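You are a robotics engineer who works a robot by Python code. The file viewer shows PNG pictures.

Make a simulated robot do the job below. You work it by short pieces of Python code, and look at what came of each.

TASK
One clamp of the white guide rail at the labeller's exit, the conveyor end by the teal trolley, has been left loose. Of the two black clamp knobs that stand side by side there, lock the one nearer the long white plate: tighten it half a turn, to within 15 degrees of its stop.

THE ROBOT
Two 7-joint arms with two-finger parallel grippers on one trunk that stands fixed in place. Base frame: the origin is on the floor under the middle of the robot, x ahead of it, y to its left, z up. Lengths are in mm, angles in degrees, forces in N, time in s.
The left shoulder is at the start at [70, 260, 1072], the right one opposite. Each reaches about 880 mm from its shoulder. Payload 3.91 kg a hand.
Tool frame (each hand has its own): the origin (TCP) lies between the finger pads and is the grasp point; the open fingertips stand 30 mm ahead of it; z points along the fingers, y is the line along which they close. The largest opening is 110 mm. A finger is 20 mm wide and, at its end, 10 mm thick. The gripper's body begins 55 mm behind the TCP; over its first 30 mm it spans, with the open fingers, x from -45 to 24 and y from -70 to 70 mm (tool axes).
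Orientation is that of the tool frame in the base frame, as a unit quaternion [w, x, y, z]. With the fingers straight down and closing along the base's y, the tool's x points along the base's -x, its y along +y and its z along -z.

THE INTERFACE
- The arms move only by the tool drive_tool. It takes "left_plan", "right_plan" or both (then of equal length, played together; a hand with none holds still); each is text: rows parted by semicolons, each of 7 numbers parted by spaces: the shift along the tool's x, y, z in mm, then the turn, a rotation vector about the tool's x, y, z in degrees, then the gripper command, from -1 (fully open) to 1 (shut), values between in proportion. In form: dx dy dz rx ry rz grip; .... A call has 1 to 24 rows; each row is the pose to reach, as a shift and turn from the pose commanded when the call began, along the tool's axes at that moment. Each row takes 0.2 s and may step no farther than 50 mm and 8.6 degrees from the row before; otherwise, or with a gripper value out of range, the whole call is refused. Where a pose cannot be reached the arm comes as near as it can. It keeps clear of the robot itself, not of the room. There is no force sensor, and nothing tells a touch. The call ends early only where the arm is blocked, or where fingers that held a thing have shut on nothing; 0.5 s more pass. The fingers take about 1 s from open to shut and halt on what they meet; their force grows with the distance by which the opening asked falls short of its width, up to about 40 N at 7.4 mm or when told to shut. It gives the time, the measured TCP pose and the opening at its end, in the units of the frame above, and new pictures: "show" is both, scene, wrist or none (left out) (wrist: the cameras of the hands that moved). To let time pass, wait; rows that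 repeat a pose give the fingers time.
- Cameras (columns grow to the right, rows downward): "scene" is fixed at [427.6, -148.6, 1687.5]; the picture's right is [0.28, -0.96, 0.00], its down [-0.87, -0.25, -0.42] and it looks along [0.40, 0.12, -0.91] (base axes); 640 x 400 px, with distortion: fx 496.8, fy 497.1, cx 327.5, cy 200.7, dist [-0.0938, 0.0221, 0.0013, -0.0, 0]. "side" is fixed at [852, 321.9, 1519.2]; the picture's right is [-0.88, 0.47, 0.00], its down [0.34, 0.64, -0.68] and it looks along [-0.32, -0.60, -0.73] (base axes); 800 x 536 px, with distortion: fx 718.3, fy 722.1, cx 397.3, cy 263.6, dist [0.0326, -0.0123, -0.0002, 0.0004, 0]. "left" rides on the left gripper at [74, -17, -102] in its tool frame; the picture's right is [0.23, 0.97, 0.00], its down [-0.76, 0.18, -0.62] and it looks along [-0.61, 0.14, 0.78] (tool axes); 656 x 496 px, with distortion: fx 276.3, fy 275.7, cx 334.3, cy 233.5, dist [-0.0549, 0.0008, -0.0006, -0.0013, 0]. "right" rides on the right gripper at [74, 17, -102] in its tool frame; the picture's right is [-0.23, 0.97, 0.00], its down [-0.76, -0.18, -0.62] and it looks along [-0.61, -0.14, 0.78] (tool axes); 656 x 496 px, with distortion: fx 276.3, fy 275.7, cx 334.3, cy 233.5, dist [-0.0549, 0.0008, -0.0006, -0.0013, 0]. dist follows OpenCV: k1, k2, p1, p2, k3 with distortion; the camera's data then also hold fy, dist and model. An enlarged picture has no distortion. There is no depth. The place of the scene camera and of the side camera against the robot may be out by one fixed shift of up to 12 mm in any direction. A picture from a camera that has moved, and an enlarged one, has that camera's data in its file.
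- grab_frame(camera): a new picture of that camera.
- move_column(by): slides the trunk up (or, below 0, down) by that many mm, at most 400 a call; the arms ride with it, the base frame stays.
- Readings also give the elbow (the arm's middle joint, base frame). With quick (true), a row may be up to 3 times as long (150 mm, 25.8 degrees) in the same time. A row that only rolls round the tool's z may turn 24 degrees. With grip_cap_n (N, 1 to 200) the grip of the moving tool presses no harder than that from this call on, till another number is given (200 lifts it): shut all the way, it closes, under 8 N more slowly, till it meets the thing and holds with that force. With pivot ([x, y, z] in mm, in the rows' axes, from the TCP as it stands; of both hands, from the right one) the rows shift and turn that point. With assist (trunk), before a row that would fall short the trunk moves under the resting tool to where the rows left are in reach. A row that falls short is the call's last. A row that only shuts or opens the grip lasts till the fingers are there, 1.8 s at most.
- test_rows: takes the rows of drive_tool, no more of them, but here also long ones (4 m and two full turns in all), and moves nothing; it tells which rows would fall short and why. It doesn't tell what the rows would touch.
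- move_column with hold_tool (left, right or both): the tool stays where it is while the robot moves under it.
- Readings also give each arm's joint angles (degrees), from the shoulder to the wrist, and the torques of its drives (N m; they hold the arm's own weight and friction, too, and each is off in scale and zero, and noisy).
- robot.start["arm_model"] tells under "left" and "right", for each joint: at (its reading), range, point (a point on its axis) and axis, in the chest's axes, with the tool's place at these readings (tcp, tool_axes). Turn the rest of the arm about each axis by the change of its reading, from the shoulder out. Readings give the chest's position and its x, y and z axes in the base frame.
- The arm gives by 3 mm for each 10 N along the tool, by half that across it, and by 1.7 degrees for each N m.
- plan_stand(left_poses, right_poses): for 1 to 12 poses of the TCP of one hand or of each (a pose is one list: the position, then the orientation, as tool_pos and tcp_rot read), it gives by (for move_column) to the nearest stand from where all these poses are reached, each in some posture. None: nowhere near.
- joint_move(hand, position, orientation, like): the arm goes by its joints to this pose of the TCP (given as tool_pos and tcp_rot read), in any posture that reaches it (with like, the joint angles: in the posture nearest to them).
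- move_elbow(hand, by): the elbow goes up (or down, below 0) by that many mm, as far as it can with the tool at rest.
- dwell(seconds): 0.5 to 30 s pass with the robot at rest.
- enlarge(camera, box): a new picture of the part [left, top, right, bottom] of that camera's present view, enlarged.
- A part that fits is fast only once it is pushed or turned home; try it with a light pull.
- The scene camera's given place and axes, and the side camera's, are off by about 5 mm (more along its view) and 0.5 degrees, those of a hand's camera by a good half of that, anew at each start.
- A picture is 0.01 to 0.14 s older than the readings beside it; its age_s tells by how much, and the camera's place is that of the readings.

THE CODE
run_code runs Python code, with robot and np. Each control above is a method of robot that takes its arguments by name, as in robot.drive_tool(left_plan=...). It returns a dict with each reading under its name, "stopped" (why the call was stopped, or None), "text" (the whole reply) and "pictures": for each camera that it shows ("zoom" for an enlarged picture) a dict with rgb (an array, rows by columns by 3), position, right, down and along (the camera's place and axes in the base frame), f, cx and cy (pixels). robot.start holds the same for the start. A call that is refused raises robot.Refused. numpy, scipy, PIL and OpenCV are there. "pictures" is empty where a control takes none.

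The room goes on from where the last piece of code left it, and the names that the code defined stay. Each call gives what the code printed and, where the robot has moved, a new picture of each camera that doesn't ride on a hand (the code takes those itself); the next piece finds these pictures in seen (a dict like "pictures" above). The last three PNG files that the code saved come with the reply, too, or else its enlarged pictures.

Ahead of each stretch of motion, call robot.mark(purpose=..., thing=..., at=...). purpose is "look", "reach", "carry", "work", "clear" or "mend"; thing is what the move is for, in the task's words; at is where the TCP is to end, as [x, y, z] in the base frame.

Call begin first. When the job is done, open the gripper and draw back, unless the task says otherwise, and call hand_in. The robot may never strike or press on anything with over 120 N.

Request:
begin()

```text
The code runs in /workdir/runs/start0.
time: 0.0
left_tool_pos: [606.3, 146.6, 1109.7]
left_tcp_rot: [-0.001, 0.0, 1.0, 0.001]
left_width: 110.2
left_joint angles: [133.5, -5.8, -142.6, 50.5, -83.6, 67.2, 127.9]
left_joint torques: [30.14, 3.91, 0.91, -3.78, 0.09, 0.09, 0.0]
left_elbow: [360.3, 204.7, 1313.2]
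right_tool_pos: [567.6, -282.5, 1035.4]
right_tcp_rot: [0.001, 0.0, 1.0, -0.001]
right_width: 110.0
right_joint angles: [130.6, 25.2, -122.0, 82.4, -83.6, 37.3, 138.8]
right_joint torques: [18.25, -2.33, 5.95, -4.16, 0.02, -0.13, 0.22]
right_elbow: [349.3, -398.4, 1290.9]
trunk travel left (down, up): [-582.0, 358.0]
chest position: [0.4, -0.1, 1071.8]
chest axes: [[1.0, 0.0002, -0.0002], [-0.0002, 1.0, 0.0001], [0.0002, -0.0001, 1.0]]
at 0 s; pictures: scene, side
```

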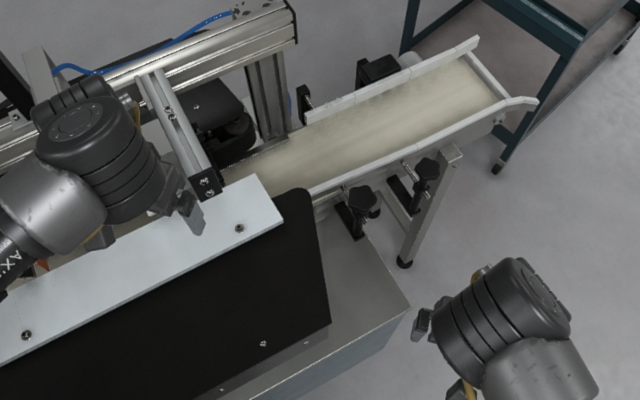

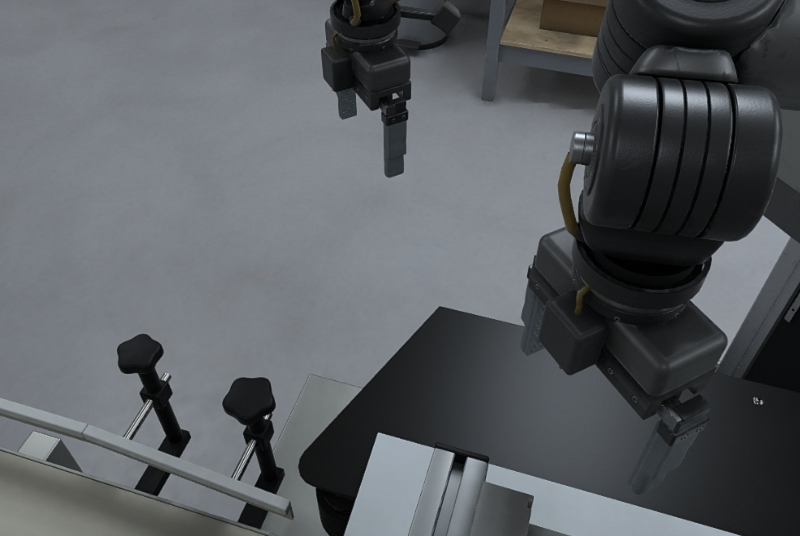

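```python
from PIL import Image
import cv2, json
print(robot.start.keys())
print(robot.start["arm_model"])
a=robot.enlarge(camera="scene",box=[320,140,460,250])
b=robot.enlarge(camera="side",box=[90,310,330,536])
c=robot.grab_frame(camera="right")
for n,r in (("a",a),("b",b),("c",c)):
    for k,p in r["pictures"].items():
        print(n,k,{kk:(vv if kk!='rgb' else vv.shape) for kk,vv in p.items()})
        Image.fromarray(p["rgb"]).save(f"{n}.png")
```

```text
dict_keys(['stopped', 'text', 'time', 'left_tool_pos', 'left_tcp_rot', 'left_width', 'left_joint angles', 'left_joint torques', 'left_elbow', 'right_tool_pos', 'right_tcp_rot', 'right_width', 'right_joint angles', 'right_joint torques', 'right_elbow', 'trunk travel left (down, up)', 'chest position', 'chest axes', 'pictures', 'arm_model'])
{'left': {'at': [133.48, -5.84, -142.64, 50.5, -83.65, 67.23, 127.94], 'range': [[-66.0, 170.0], [-23.0, 147.0], [-147.0, 147.0], [2.0, 144.0], [-84.0, 84.0], [-115.0, 115.0], [-172.0, 172.0]], 'point': [[69.8, 187.9, 0.1], [69.8, 260.3, 0.1], [151.7, 248.7, 77.8], [358.4, 203.1, 240.0], [562.3, 89.5, 258.8], [606.3, 145.8, 228.8], [606.3, 145.8, 173.8]], 'axis': [[0.0, -1.0, 0.0001], [-0.6883, 0.0001, 0.7255], [-0.7217, 0.1016, -0.6847], [0.4763, 0.7907, -0.3847], [-0.2374, -0.3056, -0.9221], [-0.7887, 0.6147, -0.0006], [-0.0005, 0.0004, 1.0]], 'slides': [False, False, False, False, False, False, False], 'tcp': [606.4, 145.8, 38.8], 'tool_axes': [[-1.0, -0.0001, -0.0005], [-0.0001, 1.0, -0.0004], [0.0005, -0.0004, -1.0]]}, 'right': {'at': [130.55, 25.21, -122.01, 82.39, -83.65, 37.25, 138.85], 'range': [[-66.0, 170.0], [-23.0, 147.0], [-147.0, 147.0], [2.0, 144.0], [-84.0, 84.0], [-115.0, 115.0], [-172.0, 172.0]], 'point': [[69.8, -187.7, 0.1], [69.8, -260.0, 0.1], [147.8, -308.4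, 66.9], [349.1, -397.4, 217.6], [531.2, -250.3, 215.8], [566.5, -281.2, 154.1], [566.5, -281.2, 99.1]], 'axis': [[0.0, -1.0, 0.0001], [0.6503, -0.0001, -0.7597], [0.6873, -0.4259, 0.5884], [-0.3799, 0.4797, 0.7909], [0.5993, -0.5237, 0.6055], [0.6583, 0.7527, -0.0005], [-0.0001, -0.0005, -1.0]], 'slides': [False, False, False, False, False, False, False], 'tcp': [566.5, -281.3, -35.9], 'tool_axes': [[-1.0, 0.0003, 0.0001], [0.0003, 1.0, -0.0005], [-0.0001, -0.0005, -1.0]]}}
a zoom {'position': array([ 427.6, -148.6, 1687.5]), 'right': array([ 0.2764, -0.961 ,  0.    ]), 'down': array([-0.8726, -0.251 , -0.4189]), 'along': array([ 0.4026,  0.1158, -0.908 ]), 'f': 1779.2, 'cx': 94.1, 'cy': 219.3, 'age_s': 0.05, 'rgb': (397, 640, 3)}
b zoom {'position': array([ 852. ,  321.9, 1519.2]), 'right': array([-0.8841,  0.4672,  0.    ]), 'down': array([ 0.3408,  0.6449, -0.6841]), 'along': array([-0.3196, -0.6048, -0.7294]), 'f': 1725.2, 'cx': 847.6, 'cy': -110.5, 'age_s': 0.023, 'rgb': (538, 800, 3)}
c right {'position': array([ 492.7, -264. , 1137.8]), 'right': array([2.275e-01, 9.737e-01, 4.000e-04]), 'down': array([ 0.7615, -0.1782,  0.6231]), 'along': array([ 0.6069, -0.1415, -0.7822]), 'f': 276.3, 'cx': 334.3, 'cy': 233.5, 'fy': 275.7, 'dist': array([-0.0549,  0.0008, -0.0006, -0.0013,  0.    ]), 'model': 'radial', 'age_s': 0.047, 'rgb': (496, 656, 3)}
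at 0 s; pictures: a.png, b.png, c.png
```

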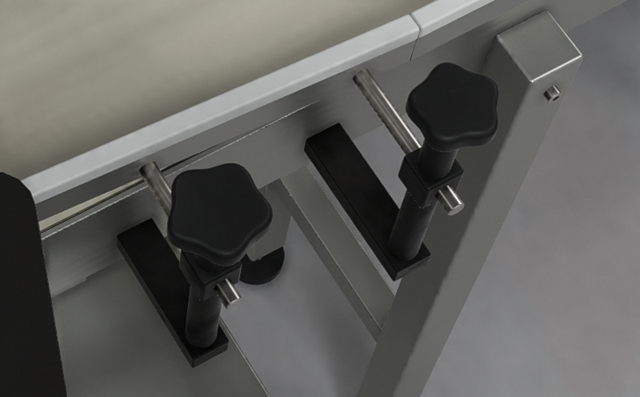

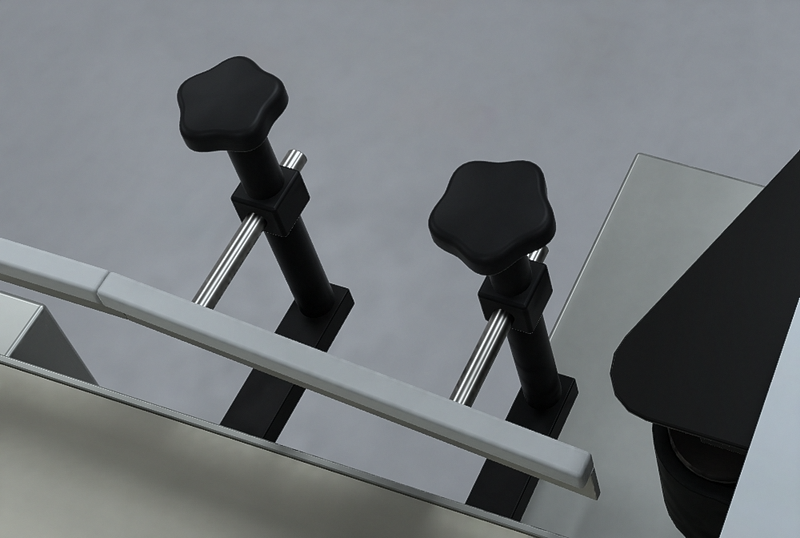

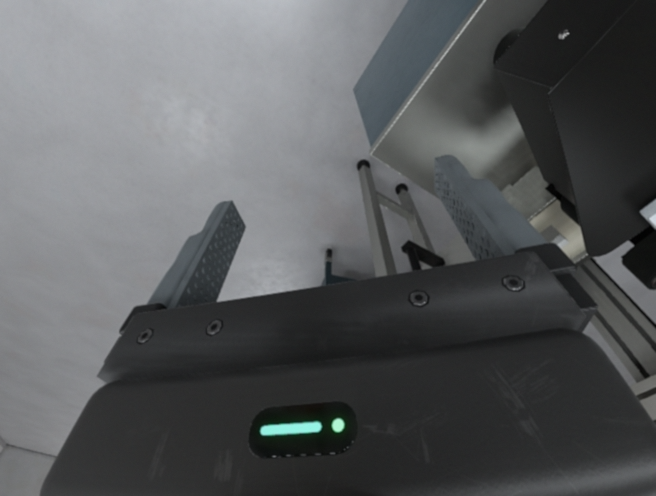

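```python
A=a["pictures"]["zoom"];B=b["pictures"]["zoom"]
def ray(p,u,v):
    if 'dist' in p and p['dist'] is not None:
        K=np.array([[p['f'],0,p['cx']],[0,p.get('fy',p['f']),p['cy']],[0,0,1]])
        x,y=cv2.undistortPoints(np.array([[[u,v]]],float),K,np.array(p['dist']))[0,0]
    else:
        x=(u-p['cx'])/p['f'];y=(v-p['cy'])/p['f']
    d=x*np.array(p['right'])+y*np.array(p['down'])+np.array(p['along'])
    return np.array(p['position'],float),d/np.linalg.norm(d)
def tri(*rs):
    M=np.zeros((3,3));q=np.zeros(3)
    for o,d in rs:
        P=np.eye(3)-np.outer(d,d);M+=P;q+=P@o
    X=np.linalg.solve(M,q)
    return X,[np.linalg.norm(np.cross(X-o,d)) for o,d in rs]
def proj(p,X):
    X=np.atleast_2d(X)-np.array(p['position'])
    x=X@np.array(p['right']);y=X@np.array(p['down']);z=X@np.array(p['along'])
    x=x/z;y=y/z
    if 'dist' in p:
        k1,k2,p1,p2,k3=p['dist'];r2=x*x+y*y;s=1+k1*r2+k2*r2**2+k3*r2**3
        x,y=x*s+2*p1*x*y+p2*(r2+2*x*x),y*s+p1*(r2+2*y*y)+2*p2*x*y
    return np.c_[p['cx']+p['f']*x,p['cy']+p.get('fy',p['f'])*y]
np.set_printoptions(precision=2,suppress=True)
print('knob near',tri(ray(A,220,207),ray(B,491,209)))
print('knob far',tri(ray(A,454,101),ray(B,232,97)))
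print('rod end near',tri(ray(A,233,300),ray(B,540,251)))
print('rod end far',tri(ray(A,456,208),ray(B,298,155)))
print('rail joint',tri(ray(A,414,20),ray(B,104,277)))
a2=robot.enlarge(camera="scene",box=[332,172,392,227])["pictures"]["zoom"]
b2=robot.enlarge(camera="side",box=[205,365,305,450])["pictures"]["zoom"]
def gam(im,g=0.55): return (255*(im/255.)**g).astype(np.uint8)
for n,p in(("a",a2),("b",b2)):
    print({kk:(vv if kk!='rgb' else vv.shape) for kk,vv in p.items()})
    Image.fromarray(gam(p["rgb"])).save(f"{n}.png")
l=robot.grab_frame(camera="left")["pictures"]["left"]
Image.fromarray(gam(l["rgb"],0.8)).save("c.png")
```

```text
knob near (array([ 800.04, -103.92,  895.6 ]), [np.float64(2.4216712952896082), np.float64(2.4216712952896398)])
knob far (array([ 881.68, -201.92,  909.28]), [np.float64(2.6350443764570426), np.float64(2.635044376456833)])
rod end near (array([ 782.29, -119.54,  826.19]), [np.float64(3.0341770227025537), np.float64(3.034177022702542)])
rod end far (array([ 865.75, -221.33,  828.88]), [np.float64(2.3560901792360798), np.float64(2.356090179236141)])
rail joint (array([ 956.81, -175.68,  856.54]), [np.float64(1.544562364978091), np.float64(1.5445623649781077)])
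{'position': array([ 427.6, -148.6, 1687.5]), 'right': array([ 0.28, -0.96,  0.  ]), 'down': array([-0.87, -0.25, -0.42]), 'along': array([ 0.4 ,  0.12, -0.91]), 'f': 3583.6, 'cx': 70.5, 'cy': 207.1, 'age_s': 0.05, 'rgb': (397, 640, 3)}
{'position': array([ 852. ,  321.9, 1519.2]), 'right': array([-0.88,  0.47,  0.  ]), 'down': array([ 0.34,  0.64, -0.68]), 'along': array([-0.32, -0.6 , -0.73]), 'f': 4575.3, 'cx': 1304.0, 'cy': -640.8, 'age_s': 0.023, 'rgb': (538, 800, 3)}
at 0 s; pictures: a.png, b.png, c.png
```

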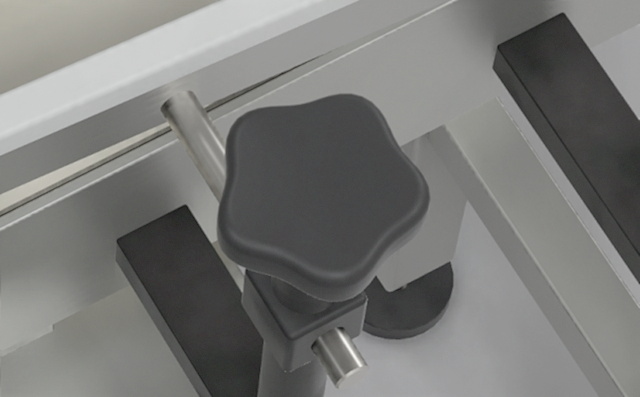

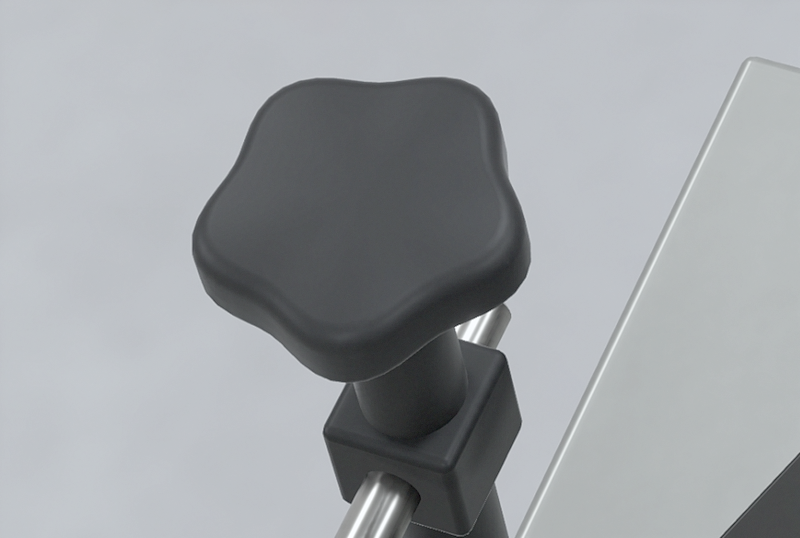

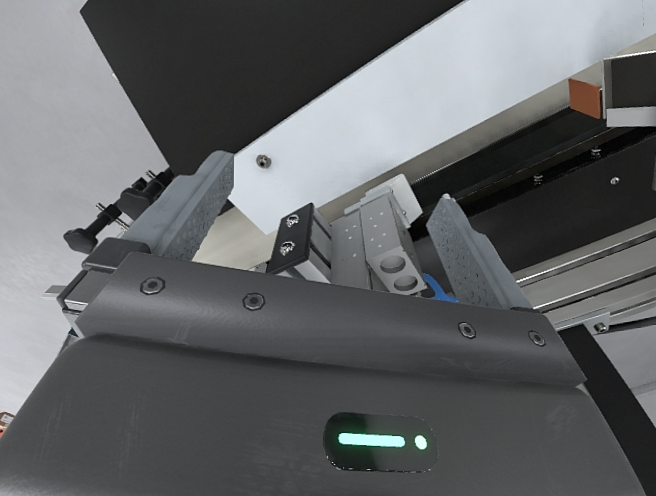

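```python
from scipy.spatial.transform import Rotation as Rot
def q2R(q): return Rot.from_quat([q[1],q[2],q[3],q[0]]).as_matrix()
def R2q(R):
    q=Rot.from_matrix(R).as_quat();return [q[3],q[0],q[1],q[2]]
for pos in ([800,-104,900],[780,-104,900],[760,-104,900],[740,-104,900],[720,-104,900]):
    try:
        r=robot.plan_stand(right_poses=[pos+[0,0,1,0]]);print(pos,r['text'])
    except Exception as e: print(e)
r=robot.test_rows(right_plan="-232 178 100 0 0 0 -1");print(r['text'])
S=robot.start['pictures']['scene'];D=robot.start['pictures']['side']
for n,s,d in [('black corner',(331,322),(440,307)),('white corner R',(284,222),(378,433)),('black round',(306,190),(299,468)),('steel corner',(410,308),(309,374)),('screw',(263,343),(757,401))]:
    print(n,tri(ray(S,*s),ray(D,*d)))
Image.fromarray(cv2.resize(gam(S['rgb'],0.7),None,fx=2,fy=2,interpolation=cv2.INTER_CUBIC)).save('a.png')
Image.fromarray(cv2.resize(gam(D['rgb'],0.7),None,fx=1.6,fy=1.6,interpolation=cv2.INTER_CUBIC)).save('b.png')
```

```text
[800, -104, 900] by: None
[780, -104, 900] by: None
[760, -104, 900] by: None
[740, -104, 900] by: None
[720, -104, 900] by: None
right hand would fall short: row 1 (row 1: joint 3 at its end (1 is at the shoulder); short by 156.0 mm and 0.0 degrees; no clear posture reaches the last pose from here; with assist the robot looks for a place from which the rows are in reach)
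black corner (array([ 573.2 , -109.97,  903.97]), [np.float64(2.840836453650876), np.float64(2.8408364536507174)])
white corner R (array([708.11,   8.44, 922.91]), [np.float64(1.2771021199562893), np.float64(1.2771021199563468)])
black round (array([784.36,  -5.27, 901.1 ]), [np.float64(1.6139788643824544), np.float64(1.6139788643826252)])
steel corner (array([ 690.79, -249.42,  673.92]), [np.float64(0.08981303505424314), np.float64(0.0898130350542171)])
screw (array([461.42,  67.49, 966.8 ]), [np.float64(107.54125672118315), np.float64(107.54125672118312)])
at 0 s; pictures: scene, side, a.png, b.png
```

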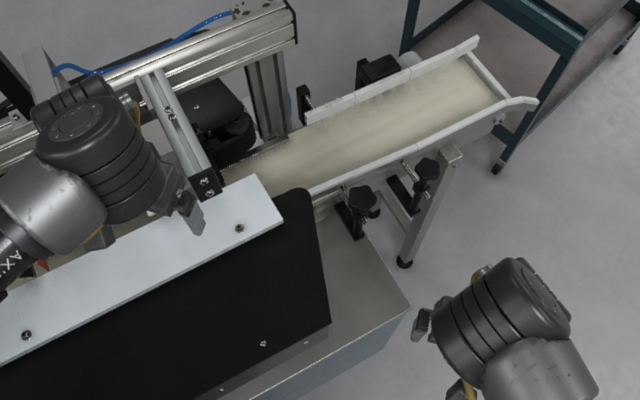

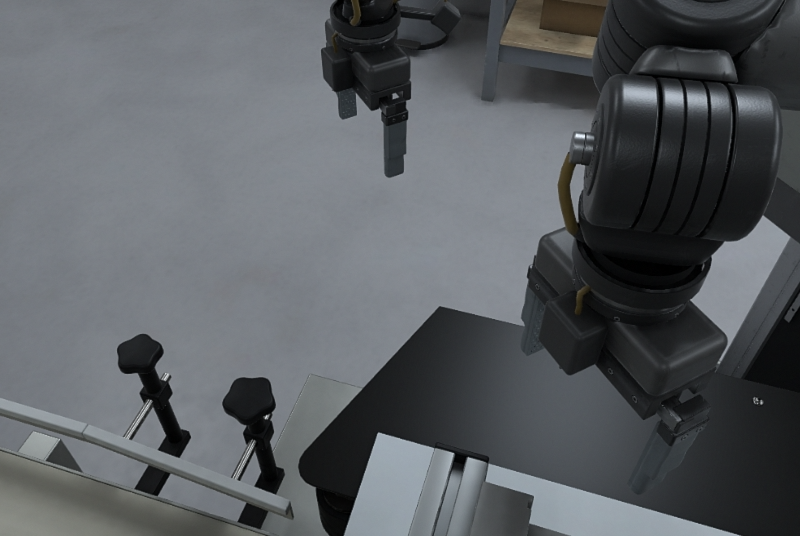

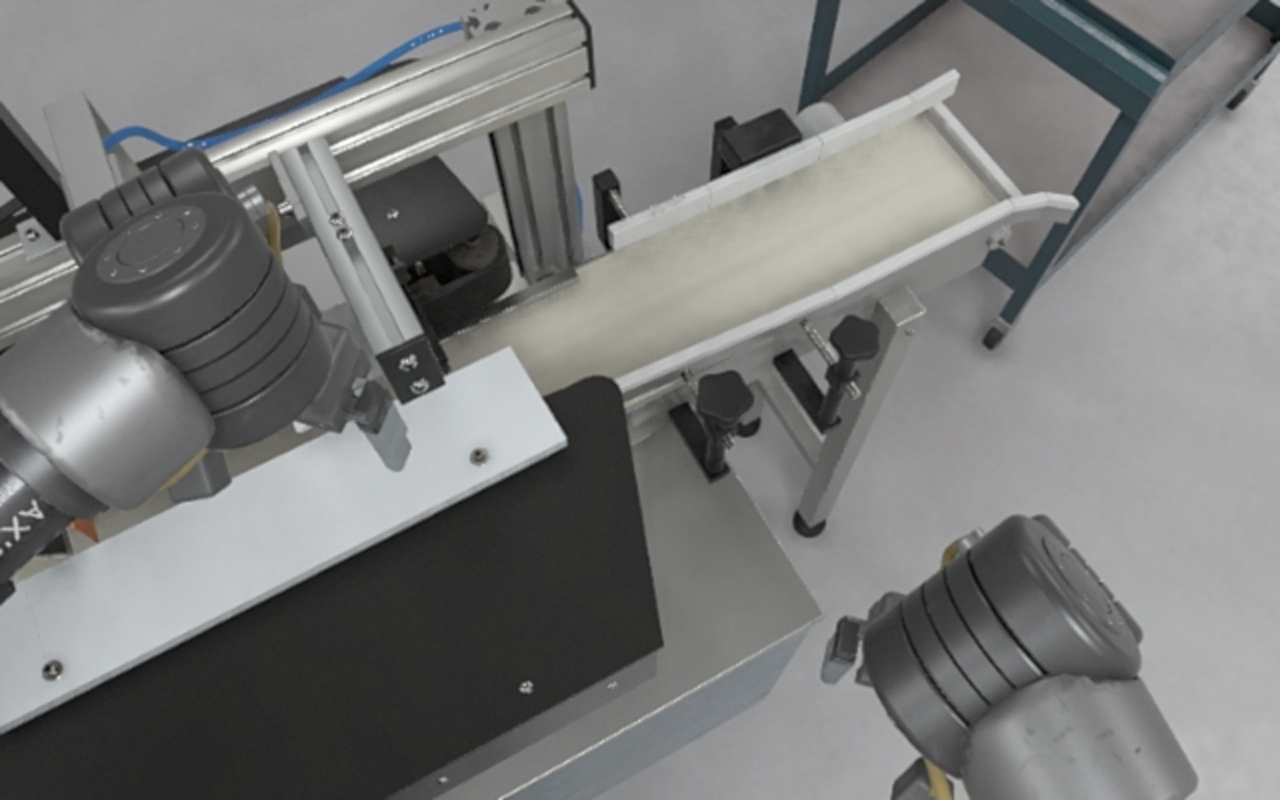

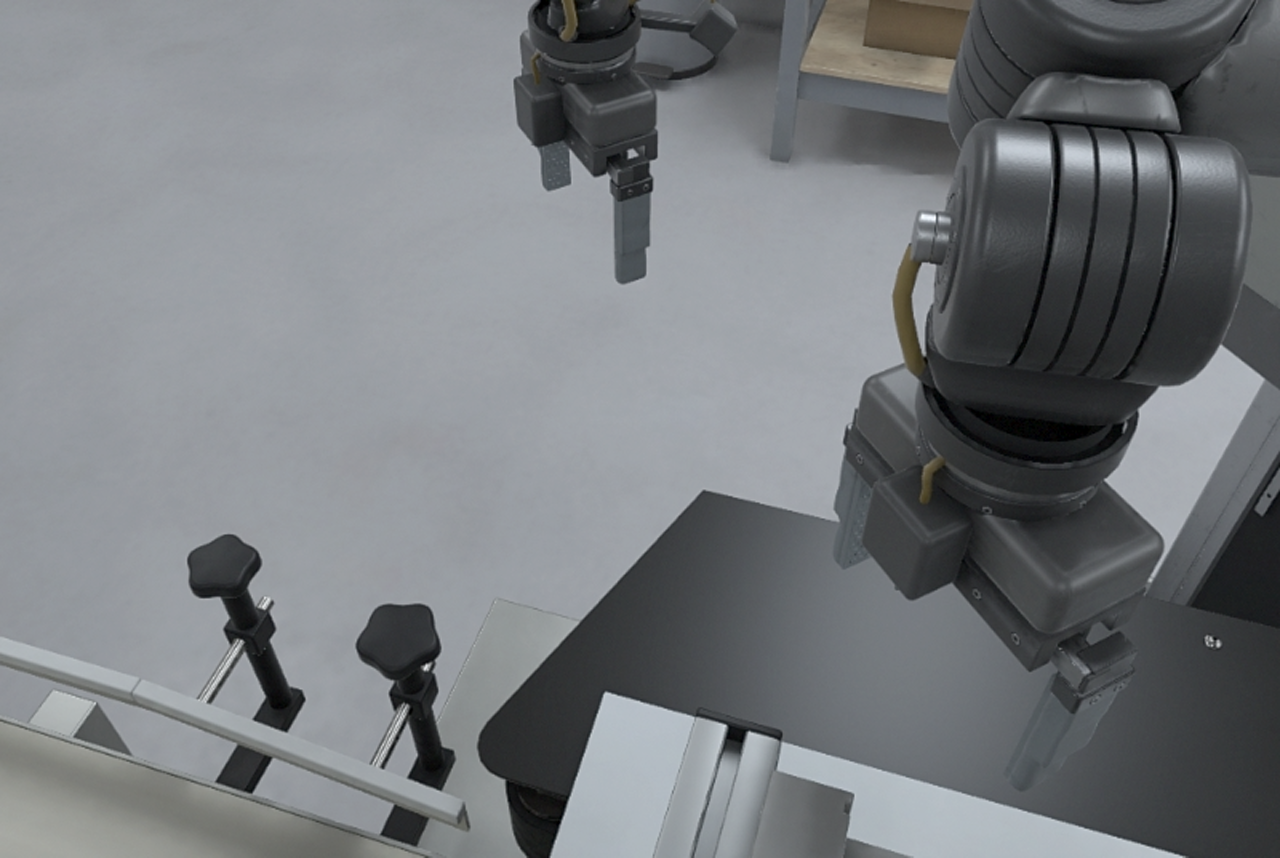

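```python
from scipy.optimize import least_squares
AM=robot.start['arm_model']
def rotm(ax,deg):
    ax=np.array(ax,float);ax/=np.linalg.norm(ax);t=np.radians(deg)
    K=np.array([[0,-ax[2],ax[1]],[ax[2],0,-ax[0]],[-ax[1],ax[0],0]])
    return np.eye(3)+np.sin(t)*K+(1-np.cos(t))*K@K
def fk(q,hand='right',cz=1071.8,pts=False):
    m=AM[hand];R=np.eye(3);t=np.array([0.4,-0.1,cz]);P=[]
    for i in range(7):
        p=np.array(m['point'][i]);Ri=rotm(m['axis'][i],q[i]-m['at'][i])
        P.append(R@p+t)
        t=t+R@(p-Ri@p);R=R@Ri
    pos=R@np.array(m['tcp'])+t;Rt=R@np.array(m['tool_axes']).T
    return (pos,Rt,np.array(P)) if pts else (pos,Rt)
def ik(pos,R,q0,hand='right',cz=1071.8,margin=2,freez=False,w=0.0):
    rg=np.array(AM[hand]['range']);lo=rg[:,0]+margin;hi=rg[:,1]-margin
    x0=np.clip(q0,lo+.01,hi-.01)
    if freez: lo=np.r_[lo,900];hi=np.r_[hi,1420];x0=np.r_[x0,cz]
    def f(x):
        p,Rt=fk(x[:7],hand,x[7] if freez else cz)
        return np.r_[p-pos,3*np.degrees(Rot.from_matrix(Rt@R.T).as_rotvec()),w*(x[:7]-x0[:7])]
    s=least_squares(f,x0,bounds=(lo,hi),max_nfev=60)
    return s.x,np.linalg.norm(s.fun[:6])
def toolR(head,tilt,flip):
    # head: azimuth to which the fingers lean; flip=1: camera on top
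    R0=np.diag([-1.,1,-1])
    if flip: R0=R0@rotm([0,0,1],180)
    return rotm([0,0,1],head)@rotm([0,1,0],-tilt)@R0
K=np.array([800,-104,889.])
rng=np.random.default_rng(0)
rg=np.array(AM['right']['range'])
import time
t0=time.time()
for tilt in (0,20,30,40,50,60):
    row=[]
    for head in (-48,-33,-18,12,42,57,72):
        R=toolR(head,tilt,1);pos=K-18*R[:,2]
        best=None
        for k in range(4):
            q0=np.array([90,0,rng.uniform(-140,140),20,rng.uniform(-40,40),rng.uniform(-90,90),rng.uniform(-150,150)])
            x,e=ik(pos,R,q0,freez=True)
            if best is None or e<best[1]: best=(x,e)
            if e<0.5:break
        row.append(round(best[1],1))
        if head==12: bx=best[0]
    print(tilt,row,bx,time.time()-t0)
```

```text
0 [np.float64(37.3), np.float64(57.0), np.float64(37.3), np.float64(38.1), np.float64(37.3), np.float64(37.3), np.float64(37.3)] [  85.21  -10.95   -1.62   10.38  -10.19  -86.28 -170.   1094.76] 1.4503986835479736
20 [np.float64(15.3), np.float64(4.8), np.float64(0.0), np.float64(0.0), np.float64(0.0), np.float64(4.7), np.float64(15.2)] [  76.19  -14.31    5.91    7.06   18.88  -61.99  160.55 1210.32] 2.46970272064209
30 [np.float64(6.4), np.float64(0.0), np.float64(0.0), np.float64(0.0), np.float64(0.0), np.float64(0.0), np.float64(6.2)] [  78.03  -11.22  115.6     4.06   43.85   17.31   67.12 1260.69] 2.968712568283081
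40 [np.float64(0.0), np.float64(0.0), np.float64(0.0), np.float64(0.0), np.float64(0.0), np.float64(0.0), np.float64(0.0)] [  66.88  -13.43  115.22    9.09   22.66    6.82   60.22 1355.72] 3.2711446285247803
50 [np.float64(0.0), np.float64(0.0), np.float64(0.0), np.float64(0.0), np.float64(0.0), np.float64(0.0), np.float64(0.0)] [  52.95  -14.86   37.35   14.38    6.85  -13.67  133.96 1385.17] 3.4123470783233643
60 [np.float64(0.0), np.float64(0.0), np.float64(0.0), np.float64(0.0), np.float64(0.0), np.float64(0.0), np.float64(0.0)] [  59.67  -14.7   140.03   15.41   -3.24  -12.43   34.74 1387.4 ] 3.5885844230651855
at 0 s; pictures: none, as the robot has not moved
```

```python
def rect(p,c,z,half=45,sc=6):
    n=int(2*half*sc);u,v=np.meshgrid(np.arange(n),np.arange(n))
    X=np.c_[(c[0]+(u.ravel()-n/2)/sc),(c[1]-(v.ravel()-n/2)/sc),np.full(n*n,z)]
    uv=proj(p,X).astype(np.float32)
    im=cv2.remap(p['rgb'],uv[:,0].reshape(n,n),uv[:,1].reshape(n,n),cv2.INTER_CUBIC)
    im=gam(im).copy()
    cv2.line(im,(n//2,0),(n//2,n),(255,0,0),1);cv2.line(im,(0,n//2),(n,n//2),(255,0,0),1)
    cv2.circle(im,(n//2,n//2),25*sc,(0,255,0),1)
    return im
Image.fromarray(np.hstack([rect(a2,K,895),rect(b2,K,895)])).save('a.png')
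Image.fromarray(np.hstack([rect(S,K,903,300,1),rect(D,K,903,300,1)])).save('b.png')
```

```text
at 0 s; pictures: a.png, b.png
```

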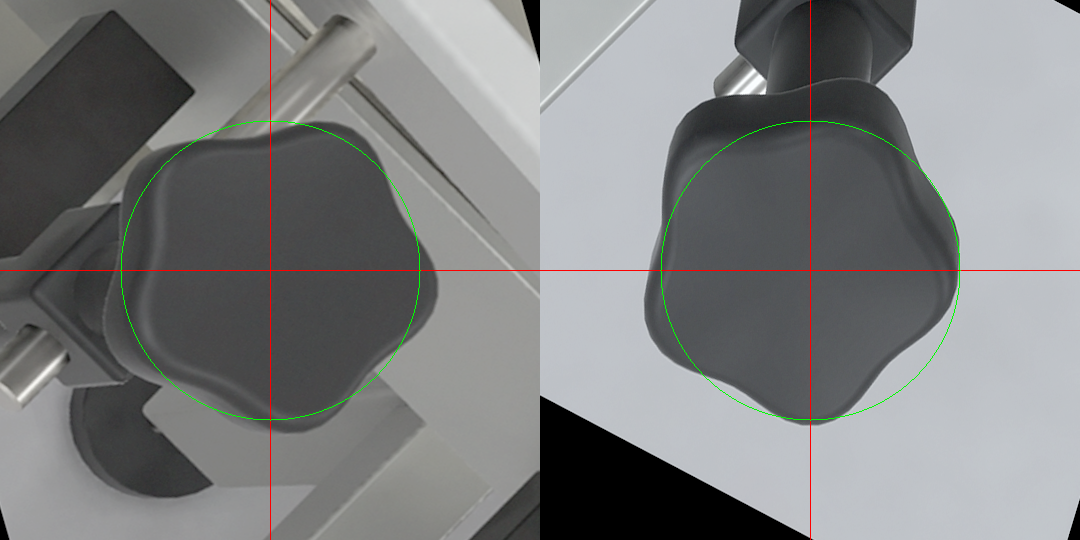

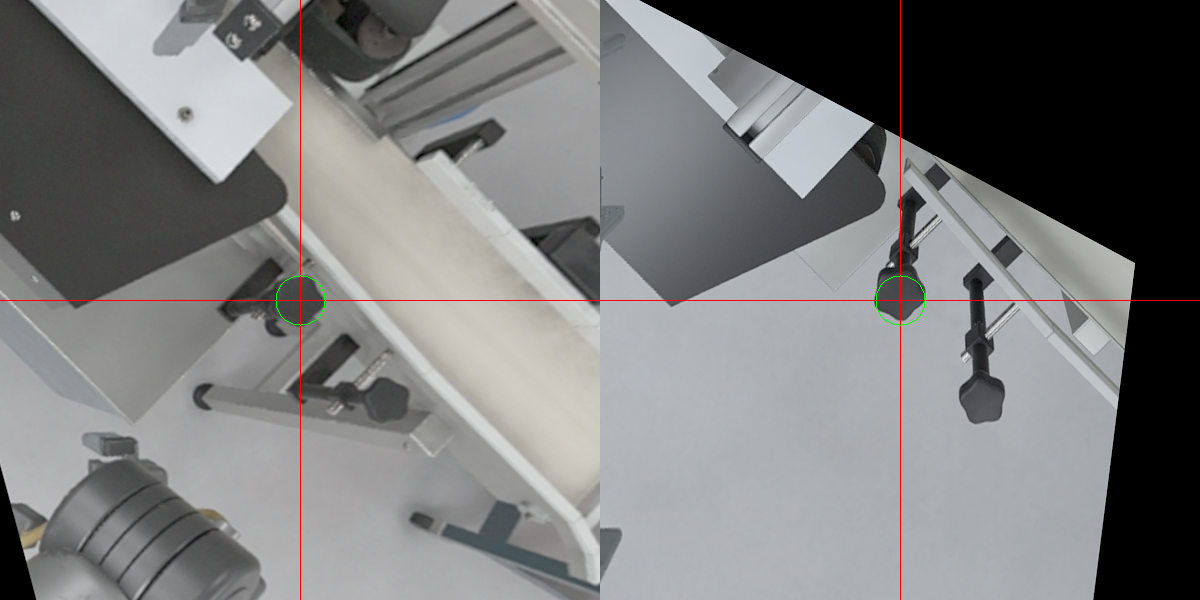

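```python
st=robot.start
pR=np.array(st['right_tool_pos']);RR=q2R(st['right_tcp_rot']);pL=np.array(st['left_tool_pos']);RL=q2R(st['left_tcp_rot'])
def boxedges(lo,hi):
    import itertools
    C=np.array(list(itertools.product(*zip(lo,hi))),float)
    return [(C[i],C[j]) for i in range(8) for j in range(i+1,8) if np.sum(C[i]!=C[j])==1]
def overlay(p,pos,R,w=110,body=True):
    im=gam(p['rgb'],0.7).copy()
    E=[((255,0,0),boxedges((-10,w/2,0),(10,w/2+10,30))),((255,0,0),boxedges((-10,-w/2-10,0),(10,-w/2,30)))]
    if body:E+=[((0,255,0),boxedges((-45,-70,-85),(24,70,-55)))]
    for col,es in E:
        for e in es:
            uv=proj(p,np.array(e)@R.T+pos)
            cv2.line(im,tuple(np.round(uv[0]*16).astype(int)),tuple(np.round(uv[1]*16).astype(int)),col,1,cv2.LINE_AA,4)
    return im
z1=robot.enlarge(camera="side",box=[270,20,490,190])["pictures"]["zoom"]
z2=robot.enlarge(camera="side",box=[440,230,800,510])["pictures"]["zoom"]
z3=robot.enlarge(camera="scene",box=[390,290,530,400])["pictures"]["zoom"]
Image.fromarray(overlay(z1,pR,RR)).save('a.png')
Image.fromarray(overlay(z2,pL,RL)).save('b.png')
Image.fromarray(overlay(z3,pR,RR)).save('c.png')
```

```text
at 0 s; pictures: a.png, b.png, c.png
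```

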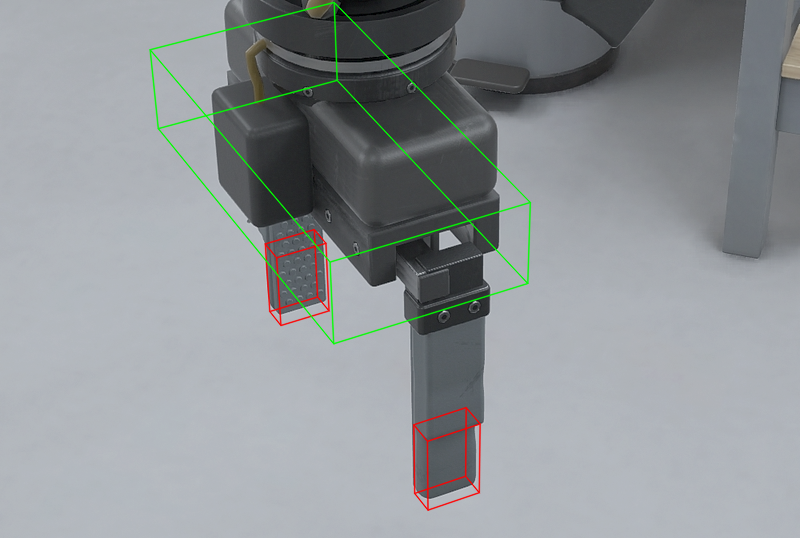

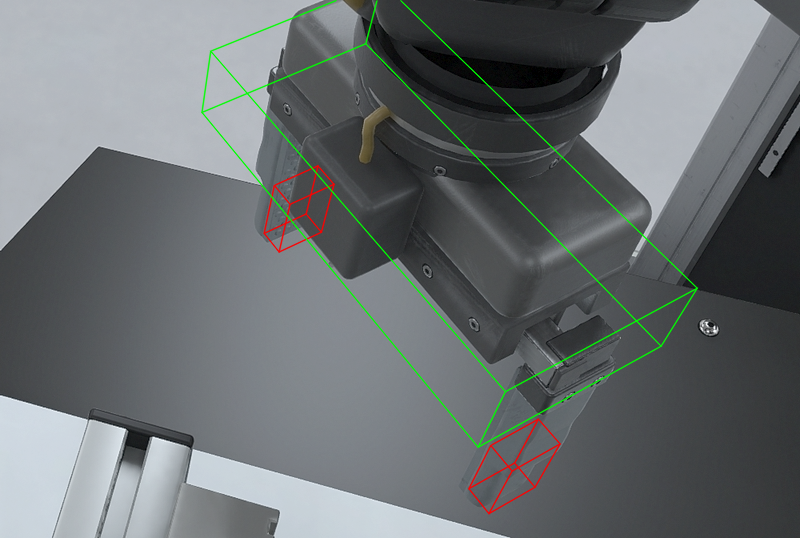

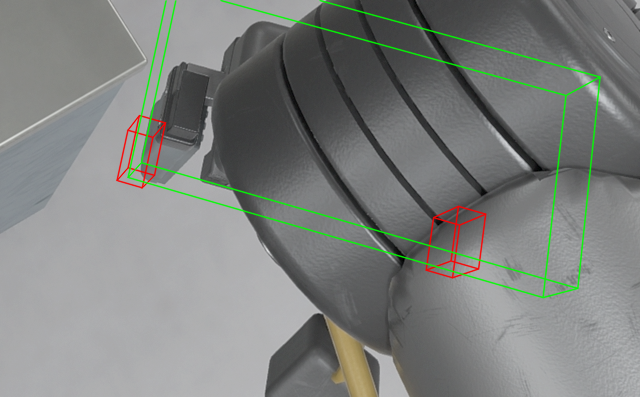

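```python
K=np.array([798,-98,889.])
def gp(head,tilt,back=0,off=17,Kp=None):
    R=toolR(head,tilt,1);Kp=K if Kp is None else Kp
    return Kp-(off+back)*R[:,2],R
def rowsfrom(p0,R0,poses,grips):
    out=[]
    for (p,R),g in zip(poses,grips):
        d=R0.T@(p-p0);rv=np.degrees(Rot.from_matrix(R0.T@R).as_rotvec())
        out.append(" ".join(f"{x:.2f}" for x in np.r_[d,rv])+f" {g:.3f}")
    return "; ".join(out)
def appr(s,head,tilt,pend):
    R=rotm([0,0,1],head)@rotm([0,1,0],-tilt*s)@rotm([0,0,1],-head)@rotm([0,0,1],(180+head)*s)@np.diag([-1.,1,-1])
    return pR+(pend-pR)*s,R
for tilt in (42,46,50,55):
    pe,Re=gp(45,tilt,70)
    poses=[appr(s,45,tilt,pe) for s in (.25,.5,.75,1)]+[gp(h,tilt) for h in (45,25,5,-15,-30,-38,-45,-20,10,40,55,63,69,40,10,-27)]
    r=robot.test_rows(right_plan=rowsfrom(pR,RR,poses,[-1]*len(poses)));print(tilt,r['text'])
tilt=46
q=np.array(st['right_joint angles'])
pe,Re=gp(45,tilt,70)
for s in np.linspace(0,1,11)[1:]:
    q,e=ik(*appr(s,45,tilt,pe),q,w=0.02);print(round(s,1),q,round(e,1))
for h in (45,30,15,0,-15,-30,-45,-20,10,40,63):
    q,e=ik(*gp(h,tilt),q,w=0.02);print(h,q,round(e,1),fk(q,pts=True)[2][3])
```

```text
42 right hand would fall short: row 4, 5, 6, 7, 8, 10, 11, 12, 13, 20 (row 4: joint 3, 7 at its end (1 is at the shoulder); short by 20.0 mm and 90.0 degrees; another posture of the arm reaches the last pose; with assist the robot looks for a place from which the rows are in reach)
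46 right hand would fall short: row 4, 5, 8, 10, 11, 12, 13, 20 (row 4: joint 7 at its end (1 is at the shoulder); short by 17.0 mm and 82.0 degrees; another posture of the arm reaches the last pose; with assist the robot looks for a place from which the rows are in reach)
50 right hand would fall short: row 4, 5, 6, 7, 8, 10, 11, 12, 13, 14, 16, 17, 19, 20 (row 4: joint 4, 5 at its end (1 is at the shoulder); short by 9.0 mm and 51.0 degrees; another posture of the arm reaches the last pose; with assist the robot looks for a place from which the rows are in reach)
55 right hand would fall short: row 4, 5, 6, 7, 8, 10, 11, 12, 13, 20 (row 4: joint 4, 5 at its end (1 is at the shoulder); short by 10.0 mm and 57.0 degrees; another posture of the arm reaches the last pose; with assist the robot looks for a place from which the rows are in reach)
0.1 [ 130.19   25.37 -123.74   82.72  -75.71   36.62  120.23] 0.0
0.2 [ 129.57   25.49 -125.18   83.06  -68.04   35.37  101.55] 0.0
0.3 [ 128.88   25.43 -127.05   83.27  -60.06   33.85   82.73] 0.0
0.4 [ 128.1    25.12 -129.32   83.28  -51.84   32.07   63.72] 0.0
0.5 [ 127.18   24.52 -131.97   83.    -43.4    30.07   44.54] 0.0
0.6 [ 126.09   23.59 -134.95   82.36  -34.77   27.89   25.22] 0.0
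0.7 [ 124.78   22.28 -138.24   81.27  -25.96   25.56    5.81] 0.0
0.8 [ 123.2    20.57 -141.82   79.64  -17.     23.1   -13.57] 0.0
0.9 [ 121.1    18.7  -145.     77.32   -8.64   20.47  -33.28] 0.0
1.0 [ 117.78   17.74 -145.     74.23   -3.62   17.74  -55.24] 0.0
45 [ 108.24   10.96 -143.8    60.54   -2.44   20.    -54.78] 0.0 [ 434.2  -314.05 1165.62]
30 [ 110.92    9.04 -142.43   67.51  -12.09    6.15  -43.15] 0.0 [ 430.83 -300.89 1183.58]
15 [ 111.88    4.96 -140.49   69.26  -23.99   -2.76  -29.21] 0.0 [ 430.54 -273.14 1190.95]
0 [ 111.09   -0.94 -138.54   65.45  -37.51   -5.87  -15.15] 0.0 [ 431.27 -233.36 1186.39]
-15 [ 108.23   -8.47 -137.75   54.73  -50.86   -3.24   -4.41] 0.0 [ 429.98 -183.74 1166.35]
-30 [ 101.19  -19.91 -145.     30.55  -61.7     8.84   -0.22] 0.0 [ 418.26 -114.51 1114.91]
-45 [ 88.17 -19.27 -54.21   5.1  -33.78 -72.52 -71.28] 0.1 [ 419.58 -111.52 1079.04]
-20 [ 81.87  -1.24 -57.7   43.81 -63.87 -66.33 -57.52] 0.0 [ 446.57 -225.77 1035.03]
10 [ 78.9   11.61 -58.69  60.54 -60.05 -44.65 -79.89] 0.0 [ 442.33 -310.39 1015.49]
40 [  80.91   15.22  -58.78   50.99  -59.52  -14.99 -110.05] 0.0 [ 440.22 -333.92 1029.16]
63 [  93.48    7.61 -100.07   26.15  -48.16   38.32 -116.8 ] 0.1 [ 448.99 -280.01 1089.62]
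at 0 s; pictures: scene, side
```

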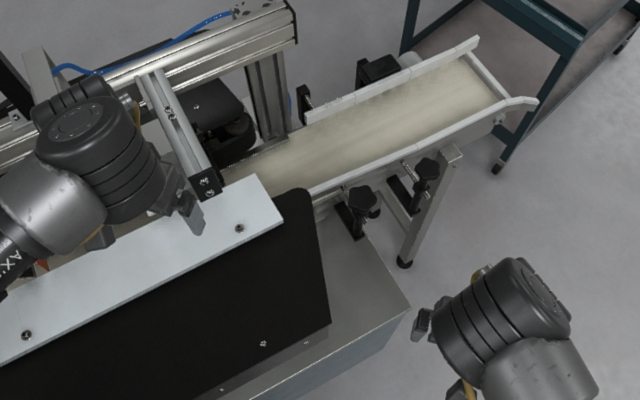

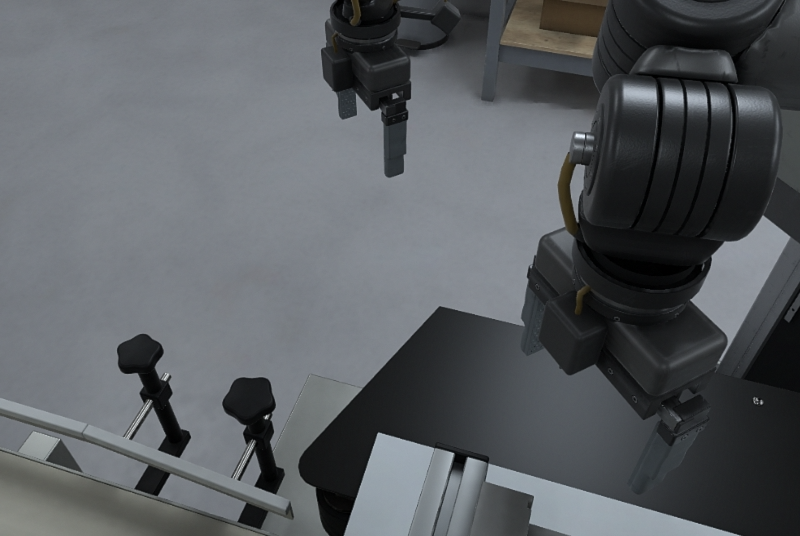

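```python
def rowsfrom(p0,R0,poses,grips):
    out=[];prev=np.zeros(3)
    for (p,R),g in zip(poses,grips):
        d=R0.T@(p-p0);rv=np.degrees(Rot.from_matrix(R0.T@R).as_rotvec());n=np.linalg.norm(rv)
        if n>1e-6:
            alt=rv*(n-360)/n
            if np.linalg.norm(alt-prev)<np.linalg.norm(rv-prev): rv=alt
        prev=rv
        out.append(" ".join(f"{x:.2f}" for x in np.r_[d,rv])+f" {g:.3f}")
    return "; ".join(out)
for tilt in (42,46,50,55):
    pe,Re=gp(45,tilt,70)
    H=(45,25,5,-15,-27,-33,-39,-45,-20,10,40,55,63,69,75,81,60,30,0,-27)
    poses=[appr(s,45,tilt,pe) for s in (.25,.5,.75,1)]+[gp(h,tilt) for h in H]
    r=robot.test_rows(right_plan=rowsfrom(pR,RR,poses,[-1]*len(poses)));print(tilt,r['text'])
print(list(enumerate(H,5)))
def ik3(pos,R,q0,j3,cz=1071.8):
    def f(x):
        p,Rt=fk(x,'right',cz)
        return np.r_[p-pos,3*np.degrees(Rot.from_matrix(Rt@R.T).as_rotvec()),0.05*(x[2]-j3)]
    s=least_squares(f,np.clip(q0,rg[:,0]+1.1,rg[:,1]-1.1),bounds=(rg[:,0]+1,rg[:,1]-1),max_nfev=100)
    return s.x,np.linalg.norm(s.fun[:6])
for j3 in (-130,-110,-90):
    q=np.array([100,10,j3,55,-20,20,-70.])
    print('j3',j3)
    for h in (45,12,-15,-27,-36,-45,-15,45,63,72,81):
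        q,e=ik3(*gp(h,50),q,j3);print(h,q,round(e,1),fk(q,pts=True)[2][3])
```

```text
42 right hand would fall short: row 10, 11, 12, 13, 20, 21 (row 10: joint 2, 3 at its end (1 is at the shoulder); short by 1.0 mm and 3.0 degrees; another posture of the arm reaches the last pose; with assist the robot looks for a place from which the rows are in reach)
46 right hand would fall short: row 11, 12, 13, 20 (row 11: joint 2, 3 at its end (1 is at the shoulder); short by 3.0 mm and 6.0 degrees; another posture of the arm reaches the last pose; with assist the robot looks for a place from which the rows are in reach)
50 right hand would fall short: row 20 (row 20: the arm is stretched; short by 2.0 mm and 5.0 degrees; another posture of the arm reaches the last pose; with assist the robot looks for a place from which the rows are in reach)
55 right hand would fall short: row 20 (row 20: the arm is stretched; short by 2.0 mm and 4.0 degrees; another posture of the arm reaches the last pose; with assist the robot looks for a place from which the rows are in reach)
[(5, 45), (6, 25), (7, 5), (8, -15), (9, -27), (10, -33), (11, -39), (12, -45), (13, -20), (14, 10), (15, 40), (16, 55), (17, 63), (18, 69), (19, 75), (20, 81), (21, 60), (22, 30), (23, 0), (24, -27)]
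j3 -130
45 [ 104.04   16.46 -130.     62.77  -10.58   15.21  -66.07] 0.0 [ 433.65 -344.53 1142.38]
12 [ 108.15    8.72 -130.     71.43  -30.59  -13.08  -33.73] 0.0 [ 435.27 -294.02 1170.71]
-15 [ 105.97   -5.84 -130.     56.64  -54.64  -14.05   -7.71] 0.0 [ 435.3  -197.96 1155.74]
-27 [ 101.32  -14.34 -130.     38.46  -64.42   -9.88   -5.29] 0.0 [ 427.86 -143.33 1123.24]
-36 [ 91.66 -21.73 -88.67   3.   -60.98 -42.45 -41.55] 0.3 [ 410.13  -91.21 1082.59]
-45 [ 88.43 -20.92 -61.2    3.   -36.81 -69.47 -65.55] 0.2 [ 414.3   -99.62 1077.56]
-15 [ 105.97   -5.84 -130.     56.64  -54.64  -14.05   -7.71] 0.0 [ 435.3  -197.96 1155.74]
45 [ 104.04   16.46 -130.     62.77  -10.58   15.21  -66.07] 0.0 [ 433.65 -344.53 1142.38]
63 [  99.17   13.83 -130.     45.88   -4.9    39.96  -78.21] 0.0 [ 441.76 -327.48 1111.79]
72 [  94.64    9.28 -130.     30.     -2.5    56.3   -83.04] 0.0 [ 447.91 -297.68 1082.67]
81 [  88.86    3.05 -130.01   10.4    -0.03   72.    -87.05] 9.5 [ 448.92 -256.52 1044.56]
j3 -110
45 [  97.32   19.68 -110.     60.88  -26.53   11.88  -80.93] 0.0 [ 434.72 -360.11 1108.17]
12 [  99.9    13.79 -110.     69.62  -40.71  -20.19  -47.83] 0.0 [ 440.92 -322.05 1125.95]
-15 [  99.33   -1.2  -110.     53.52  -61.89  -27.67  -21.42] 0.0 [ 444.67 -223.05 1122.77]
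-27 [  96.92  -11.04 -110.     34.59  -68.6   -26.52  -18.04] 0.0 [ 434.67 -159.02 1105.56]
-36 [ 91.64 -21.68 -88.2    3.   -60.8  -42.86 -41.89] 0.2 [ 410.27  -91.49 1082.73]
-45 [ 88.42 -20.92 -61.15   3.   -36.72 -69.51 -65.65] 0.1 [ 414.3   -99.63 1077.53]
-15 [  99.33   -1.2  -110.     53.52  -61.89  -27.67  -21.42] 0.0 [ 444.67 -223.05 1122.77]
45 [  97.32   19.68 -110.     60.88  -26.53   11.88  -80.93] 0.0 [ 434.72 -360.11 1108.17]
63 [  94.88   14.4  -110.     41.52  -28.64   37.81  -99.4 ] 0.0 [ 443.55 -325.98 1093.26]
72 [  91.97    4.06 -116.81   16.43  -30.01   60.54 -108.5 ] 0.0 [ 449.92 -259.31 1071.09]
81 [  88.87    3.04 -129.97   10.39   -0.14   72.    -87.15] 9.5 [ 448.92 -256.47 1044.61]
j3 -90
45 [ 90.01  20.34 -90.    57.77 -40.26   5.8  -94.86] 0.0 [ 435.84 -362.57 1072.1 ]
12 [ 90.79  16.03 -90.    67.86 -48.26 -28.91 -61.31] 0.0 [ 442.46 -334.85 1077.16]
-15 [ 92.04   1.65 -90.    51.78 -65.34 -42.6  -34.85] 0.0 [ 449.15 -240.05 1085.57]
-27 [ 92.2   -7.97 -90.    34.06 -69.1  -44.29 -30.  ] 0.0 [ 440.43 -176.93 1086.23]
-36 [ 91.62 -21.64 -87.75   3.   -60.61 -43.25 -42.21] 0.0 [ 410.4   -91.76 1082.86]
-45 [ 88.41 -20.92 -61.1    3.   -36.63 -69.54 -65.74] 0.1 [ 414.31  -99.63 1077.5 ]
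-15 [ 92.04   1.65 -90.    51.78 -65.34 -42.6  -34.85] 0.0 [ 449.15 -240.05 1085.57]
45 [ 90.01  20.34 -90.    57.77 -40.26   5.8  -94.86] 0.0 [ 435.84 -362.57 1072.1 ]
63 [  90.86   10.23  -90.     28.23  -50.6    33.01 -122.51] 0.0 [ 448.1  -296.79 1077.73]
72 [  91.98    4.08 -116.69   16.47  -30.17   60.45 -108.66] 0.1 [ 449.92 -259.41 1071.21]
81 [  88.87    3.04 -129.93   10.39   -0.25   72.01  -87.25] 9.5 [ 448.93 -256.42 1044.66]
at 0 s; pictures: scene, side
```

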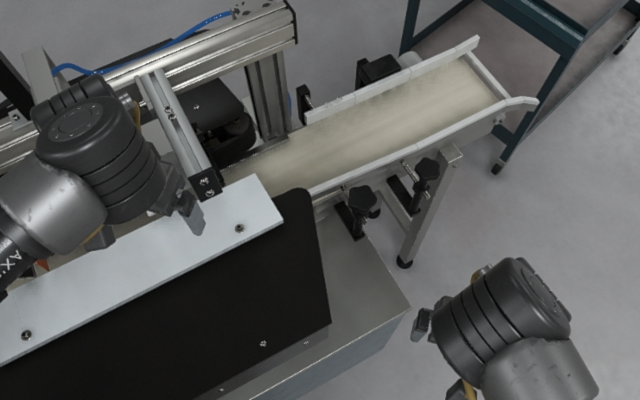

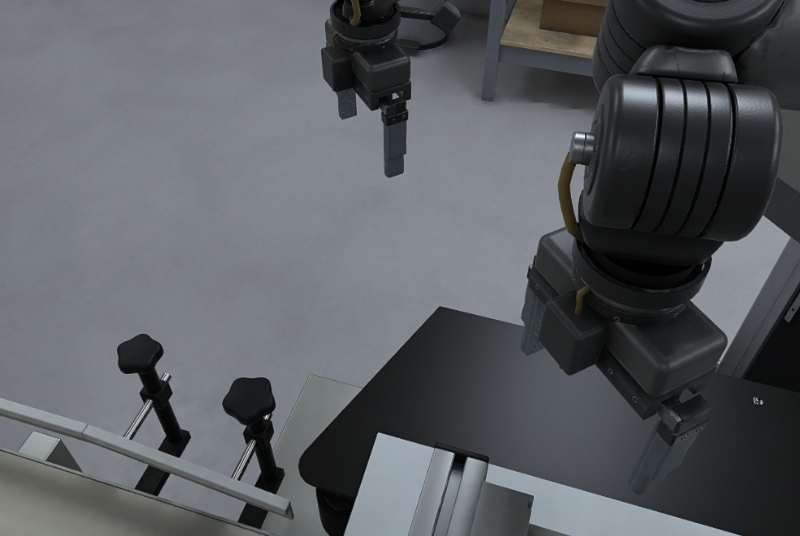

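```python
print('beam end',tri(ray(S,425/2,333/2),ray(D,698/1.6,710/1.6)),tri(ray(S,376/2,357/2),ray(D,782/1.6,733/1.6)))
q=np.array([100,10,-130,55,-20,20,-70.])
for h in (45,0,-20,-31):
    q,e=ik3(*gp(h,50),q,-135);print(h,q,fk(q,pts=True)[2][3:6].round(0).tolist())
pe,Re=gp(45,50,65)
qe,e=ik3(pe,Re,np.array([110,20,-132,70,-10,15,-66.]),-132);print(pe,qe,e)
q0=np.array(st['right_joint angles'])
HP=np.array([[x,y,30] for x in(-10,10) for y in(-65,65)]+[[95,17,-85],[-45,0,-70]])
for s in np.linspace(0,1,11):
    p,R=fk(q0+(qe-q0)*s);W=HP@R.T+p;print(round(s,1),p,W[np.argmin(W[:,2])])
```

```text
beam end (array([ 709.85,  107.1 , 1061.3 ]), [np.float64(2.284607537045989), np.float64(2.2846075370461363)]) (array([ 682.6 ,  133.86, 1060.92]), [np.float64(1.829819021708618), np.float64(1.82981902170853)])
45 [ 105.5    15.24 -135.     62.99   -6.3    15.59  -62.2 ] [[433.0, -338.0, 1150.0], [628.0, -242.0, 1063.0], [686.0, -210.0, 1022.0]]
0 [ 109.86    1.11 -135.     68.37  -38.51  -13.79  -16.66] [[434.0, -246.0, 1180.0], [593.0, -103.0, 1084.0], [639.0, -98.0, 1022.0]]
-20 [ 105.9   -10.37 -135.     51.69  -56.62   -9.06   -1.94] [[430.0, -170.0, 1152.0], [601.0, -27.0, 1081.0], [649.0, -44.0, 1022.0]]
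-31 [  98.96  -19.13 -135.     28.44  -66.1    -4.02   -5.  ] [[420.0, -115.0, 1105.0], [614.0, 12.0, 1076.0], [662.0, -16.0, 1022.0]]
[ 753.58 -142.42  941.71] [ 112.23   23.83 -132.     76.06  -11.42   12.69  -64.92] 4.933520562295681e-12
0.0 [ 566.91 -281.01 1036.34] [ 557.02 -346.01 1006.3 ]
0.1 [ 592.28 -269.5  1019.32] [ 611.25 -331.76  987.86]
0.2 [ 616.51 -256.76 1003.7 ] [ 566.19 -217.    970.36]
0.3 [ 639.44 -243.04  989.64] [ 581.63 -225.46  949.97]
0.4 [ 660.94 -228.58  977.28] [ 606.49 -234.26  930.08]
0.5 [ 680.87 -213.67  966.71] [ 640.04 -239.75  913.06]
0.6 [ 699.11 -198.59  957.99] [ 665.16 -225.57  900.16]
0.7 [ 715.58 -183.64  951.16] [ 704.29 -223.16  891.69]
0.8 [ 730.19 -169.11  946.2 ] [ 744.51 -213.76  891.2 ]
0.9 [ 742.87 -155.28  943.08] [ 781.48 -197.77  899.16]
1.0 [ 753.58 -142.42  941.71] [ 811.25 -176.67  914.76]
at 0 s; pictures: none, as the robot has not moved
```

```python
robot.mark(purpose="reach",thing="black clamp knob nearer the long white plate",at=[float(x) for x in gp(45,50)[0]])
r=robot.joint_move(hand="right",position=[float(x) for x in pe],orientation=[float(x) for x in R2q(Re)],like=[float(x) for x in qe])
print(r['text']);r1=r
h1=robot.grab_frame(camera="right")["pictures"]["right"]
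Image.fromarray(gam(h1['rgb'],0.7)).save('a.png')
u,v=proj(h1,K)[0];print(u,v)
h1z=robot.enlarge(camera="right",box=[int(u-66),int(v-50),int(u+66),int(v+50)])["pictures"]["zoom"]
Image.fromarray(gam(h1z['rgb'],0.6)).save('b.png')
Image.fromarray(rect(h1z,K,895)).save('c.png')
```

```text
time: 4.2
left_tool_pos: [606.6, 146.6, 1109.4]
left_tcp_rot: [-0.001, 0.0, 1.0, 0.001]
left_width: 110.2
left_joint angles: [133.3, -5.7, -142.3, 50.5, -83.8, 66.9, 128.0]
left_joint torques: [29.9, 3.34, 1.41, -4.59, 0.16, 0.11, -0.07]
left_elbow: [358.6, 203.2, 1310.6]
right_tool_pos: [754.4, -143.0, 942.3]
right_tcp_rot: [-0.16, 0.837, 0.346, 0.392]
right_width: 110.0
right_joint angles: [111.2, 24.5, -129.4, 76.0, -13.6, 12.0, -66.6]
right_joint torques: [21.91, -0.2, 7.44, -4.43, 1.75, -0.46, 0.17]
right_elbow: [407.3, -397.5, 1182.8]
trunk travel left (down, up): [-582.0, 358.0]
chest position: [0.8, 1.2, 1073.4]
chest axes: [[1.0, 0.0, -0.0002], [0.0, 1.0, 0.0], [0.0002, 0.0, 1.0]]
334.49102196497034 154.30414502936634
at 4 s; pictures: scene, side, a.png, b.png, c.png
```

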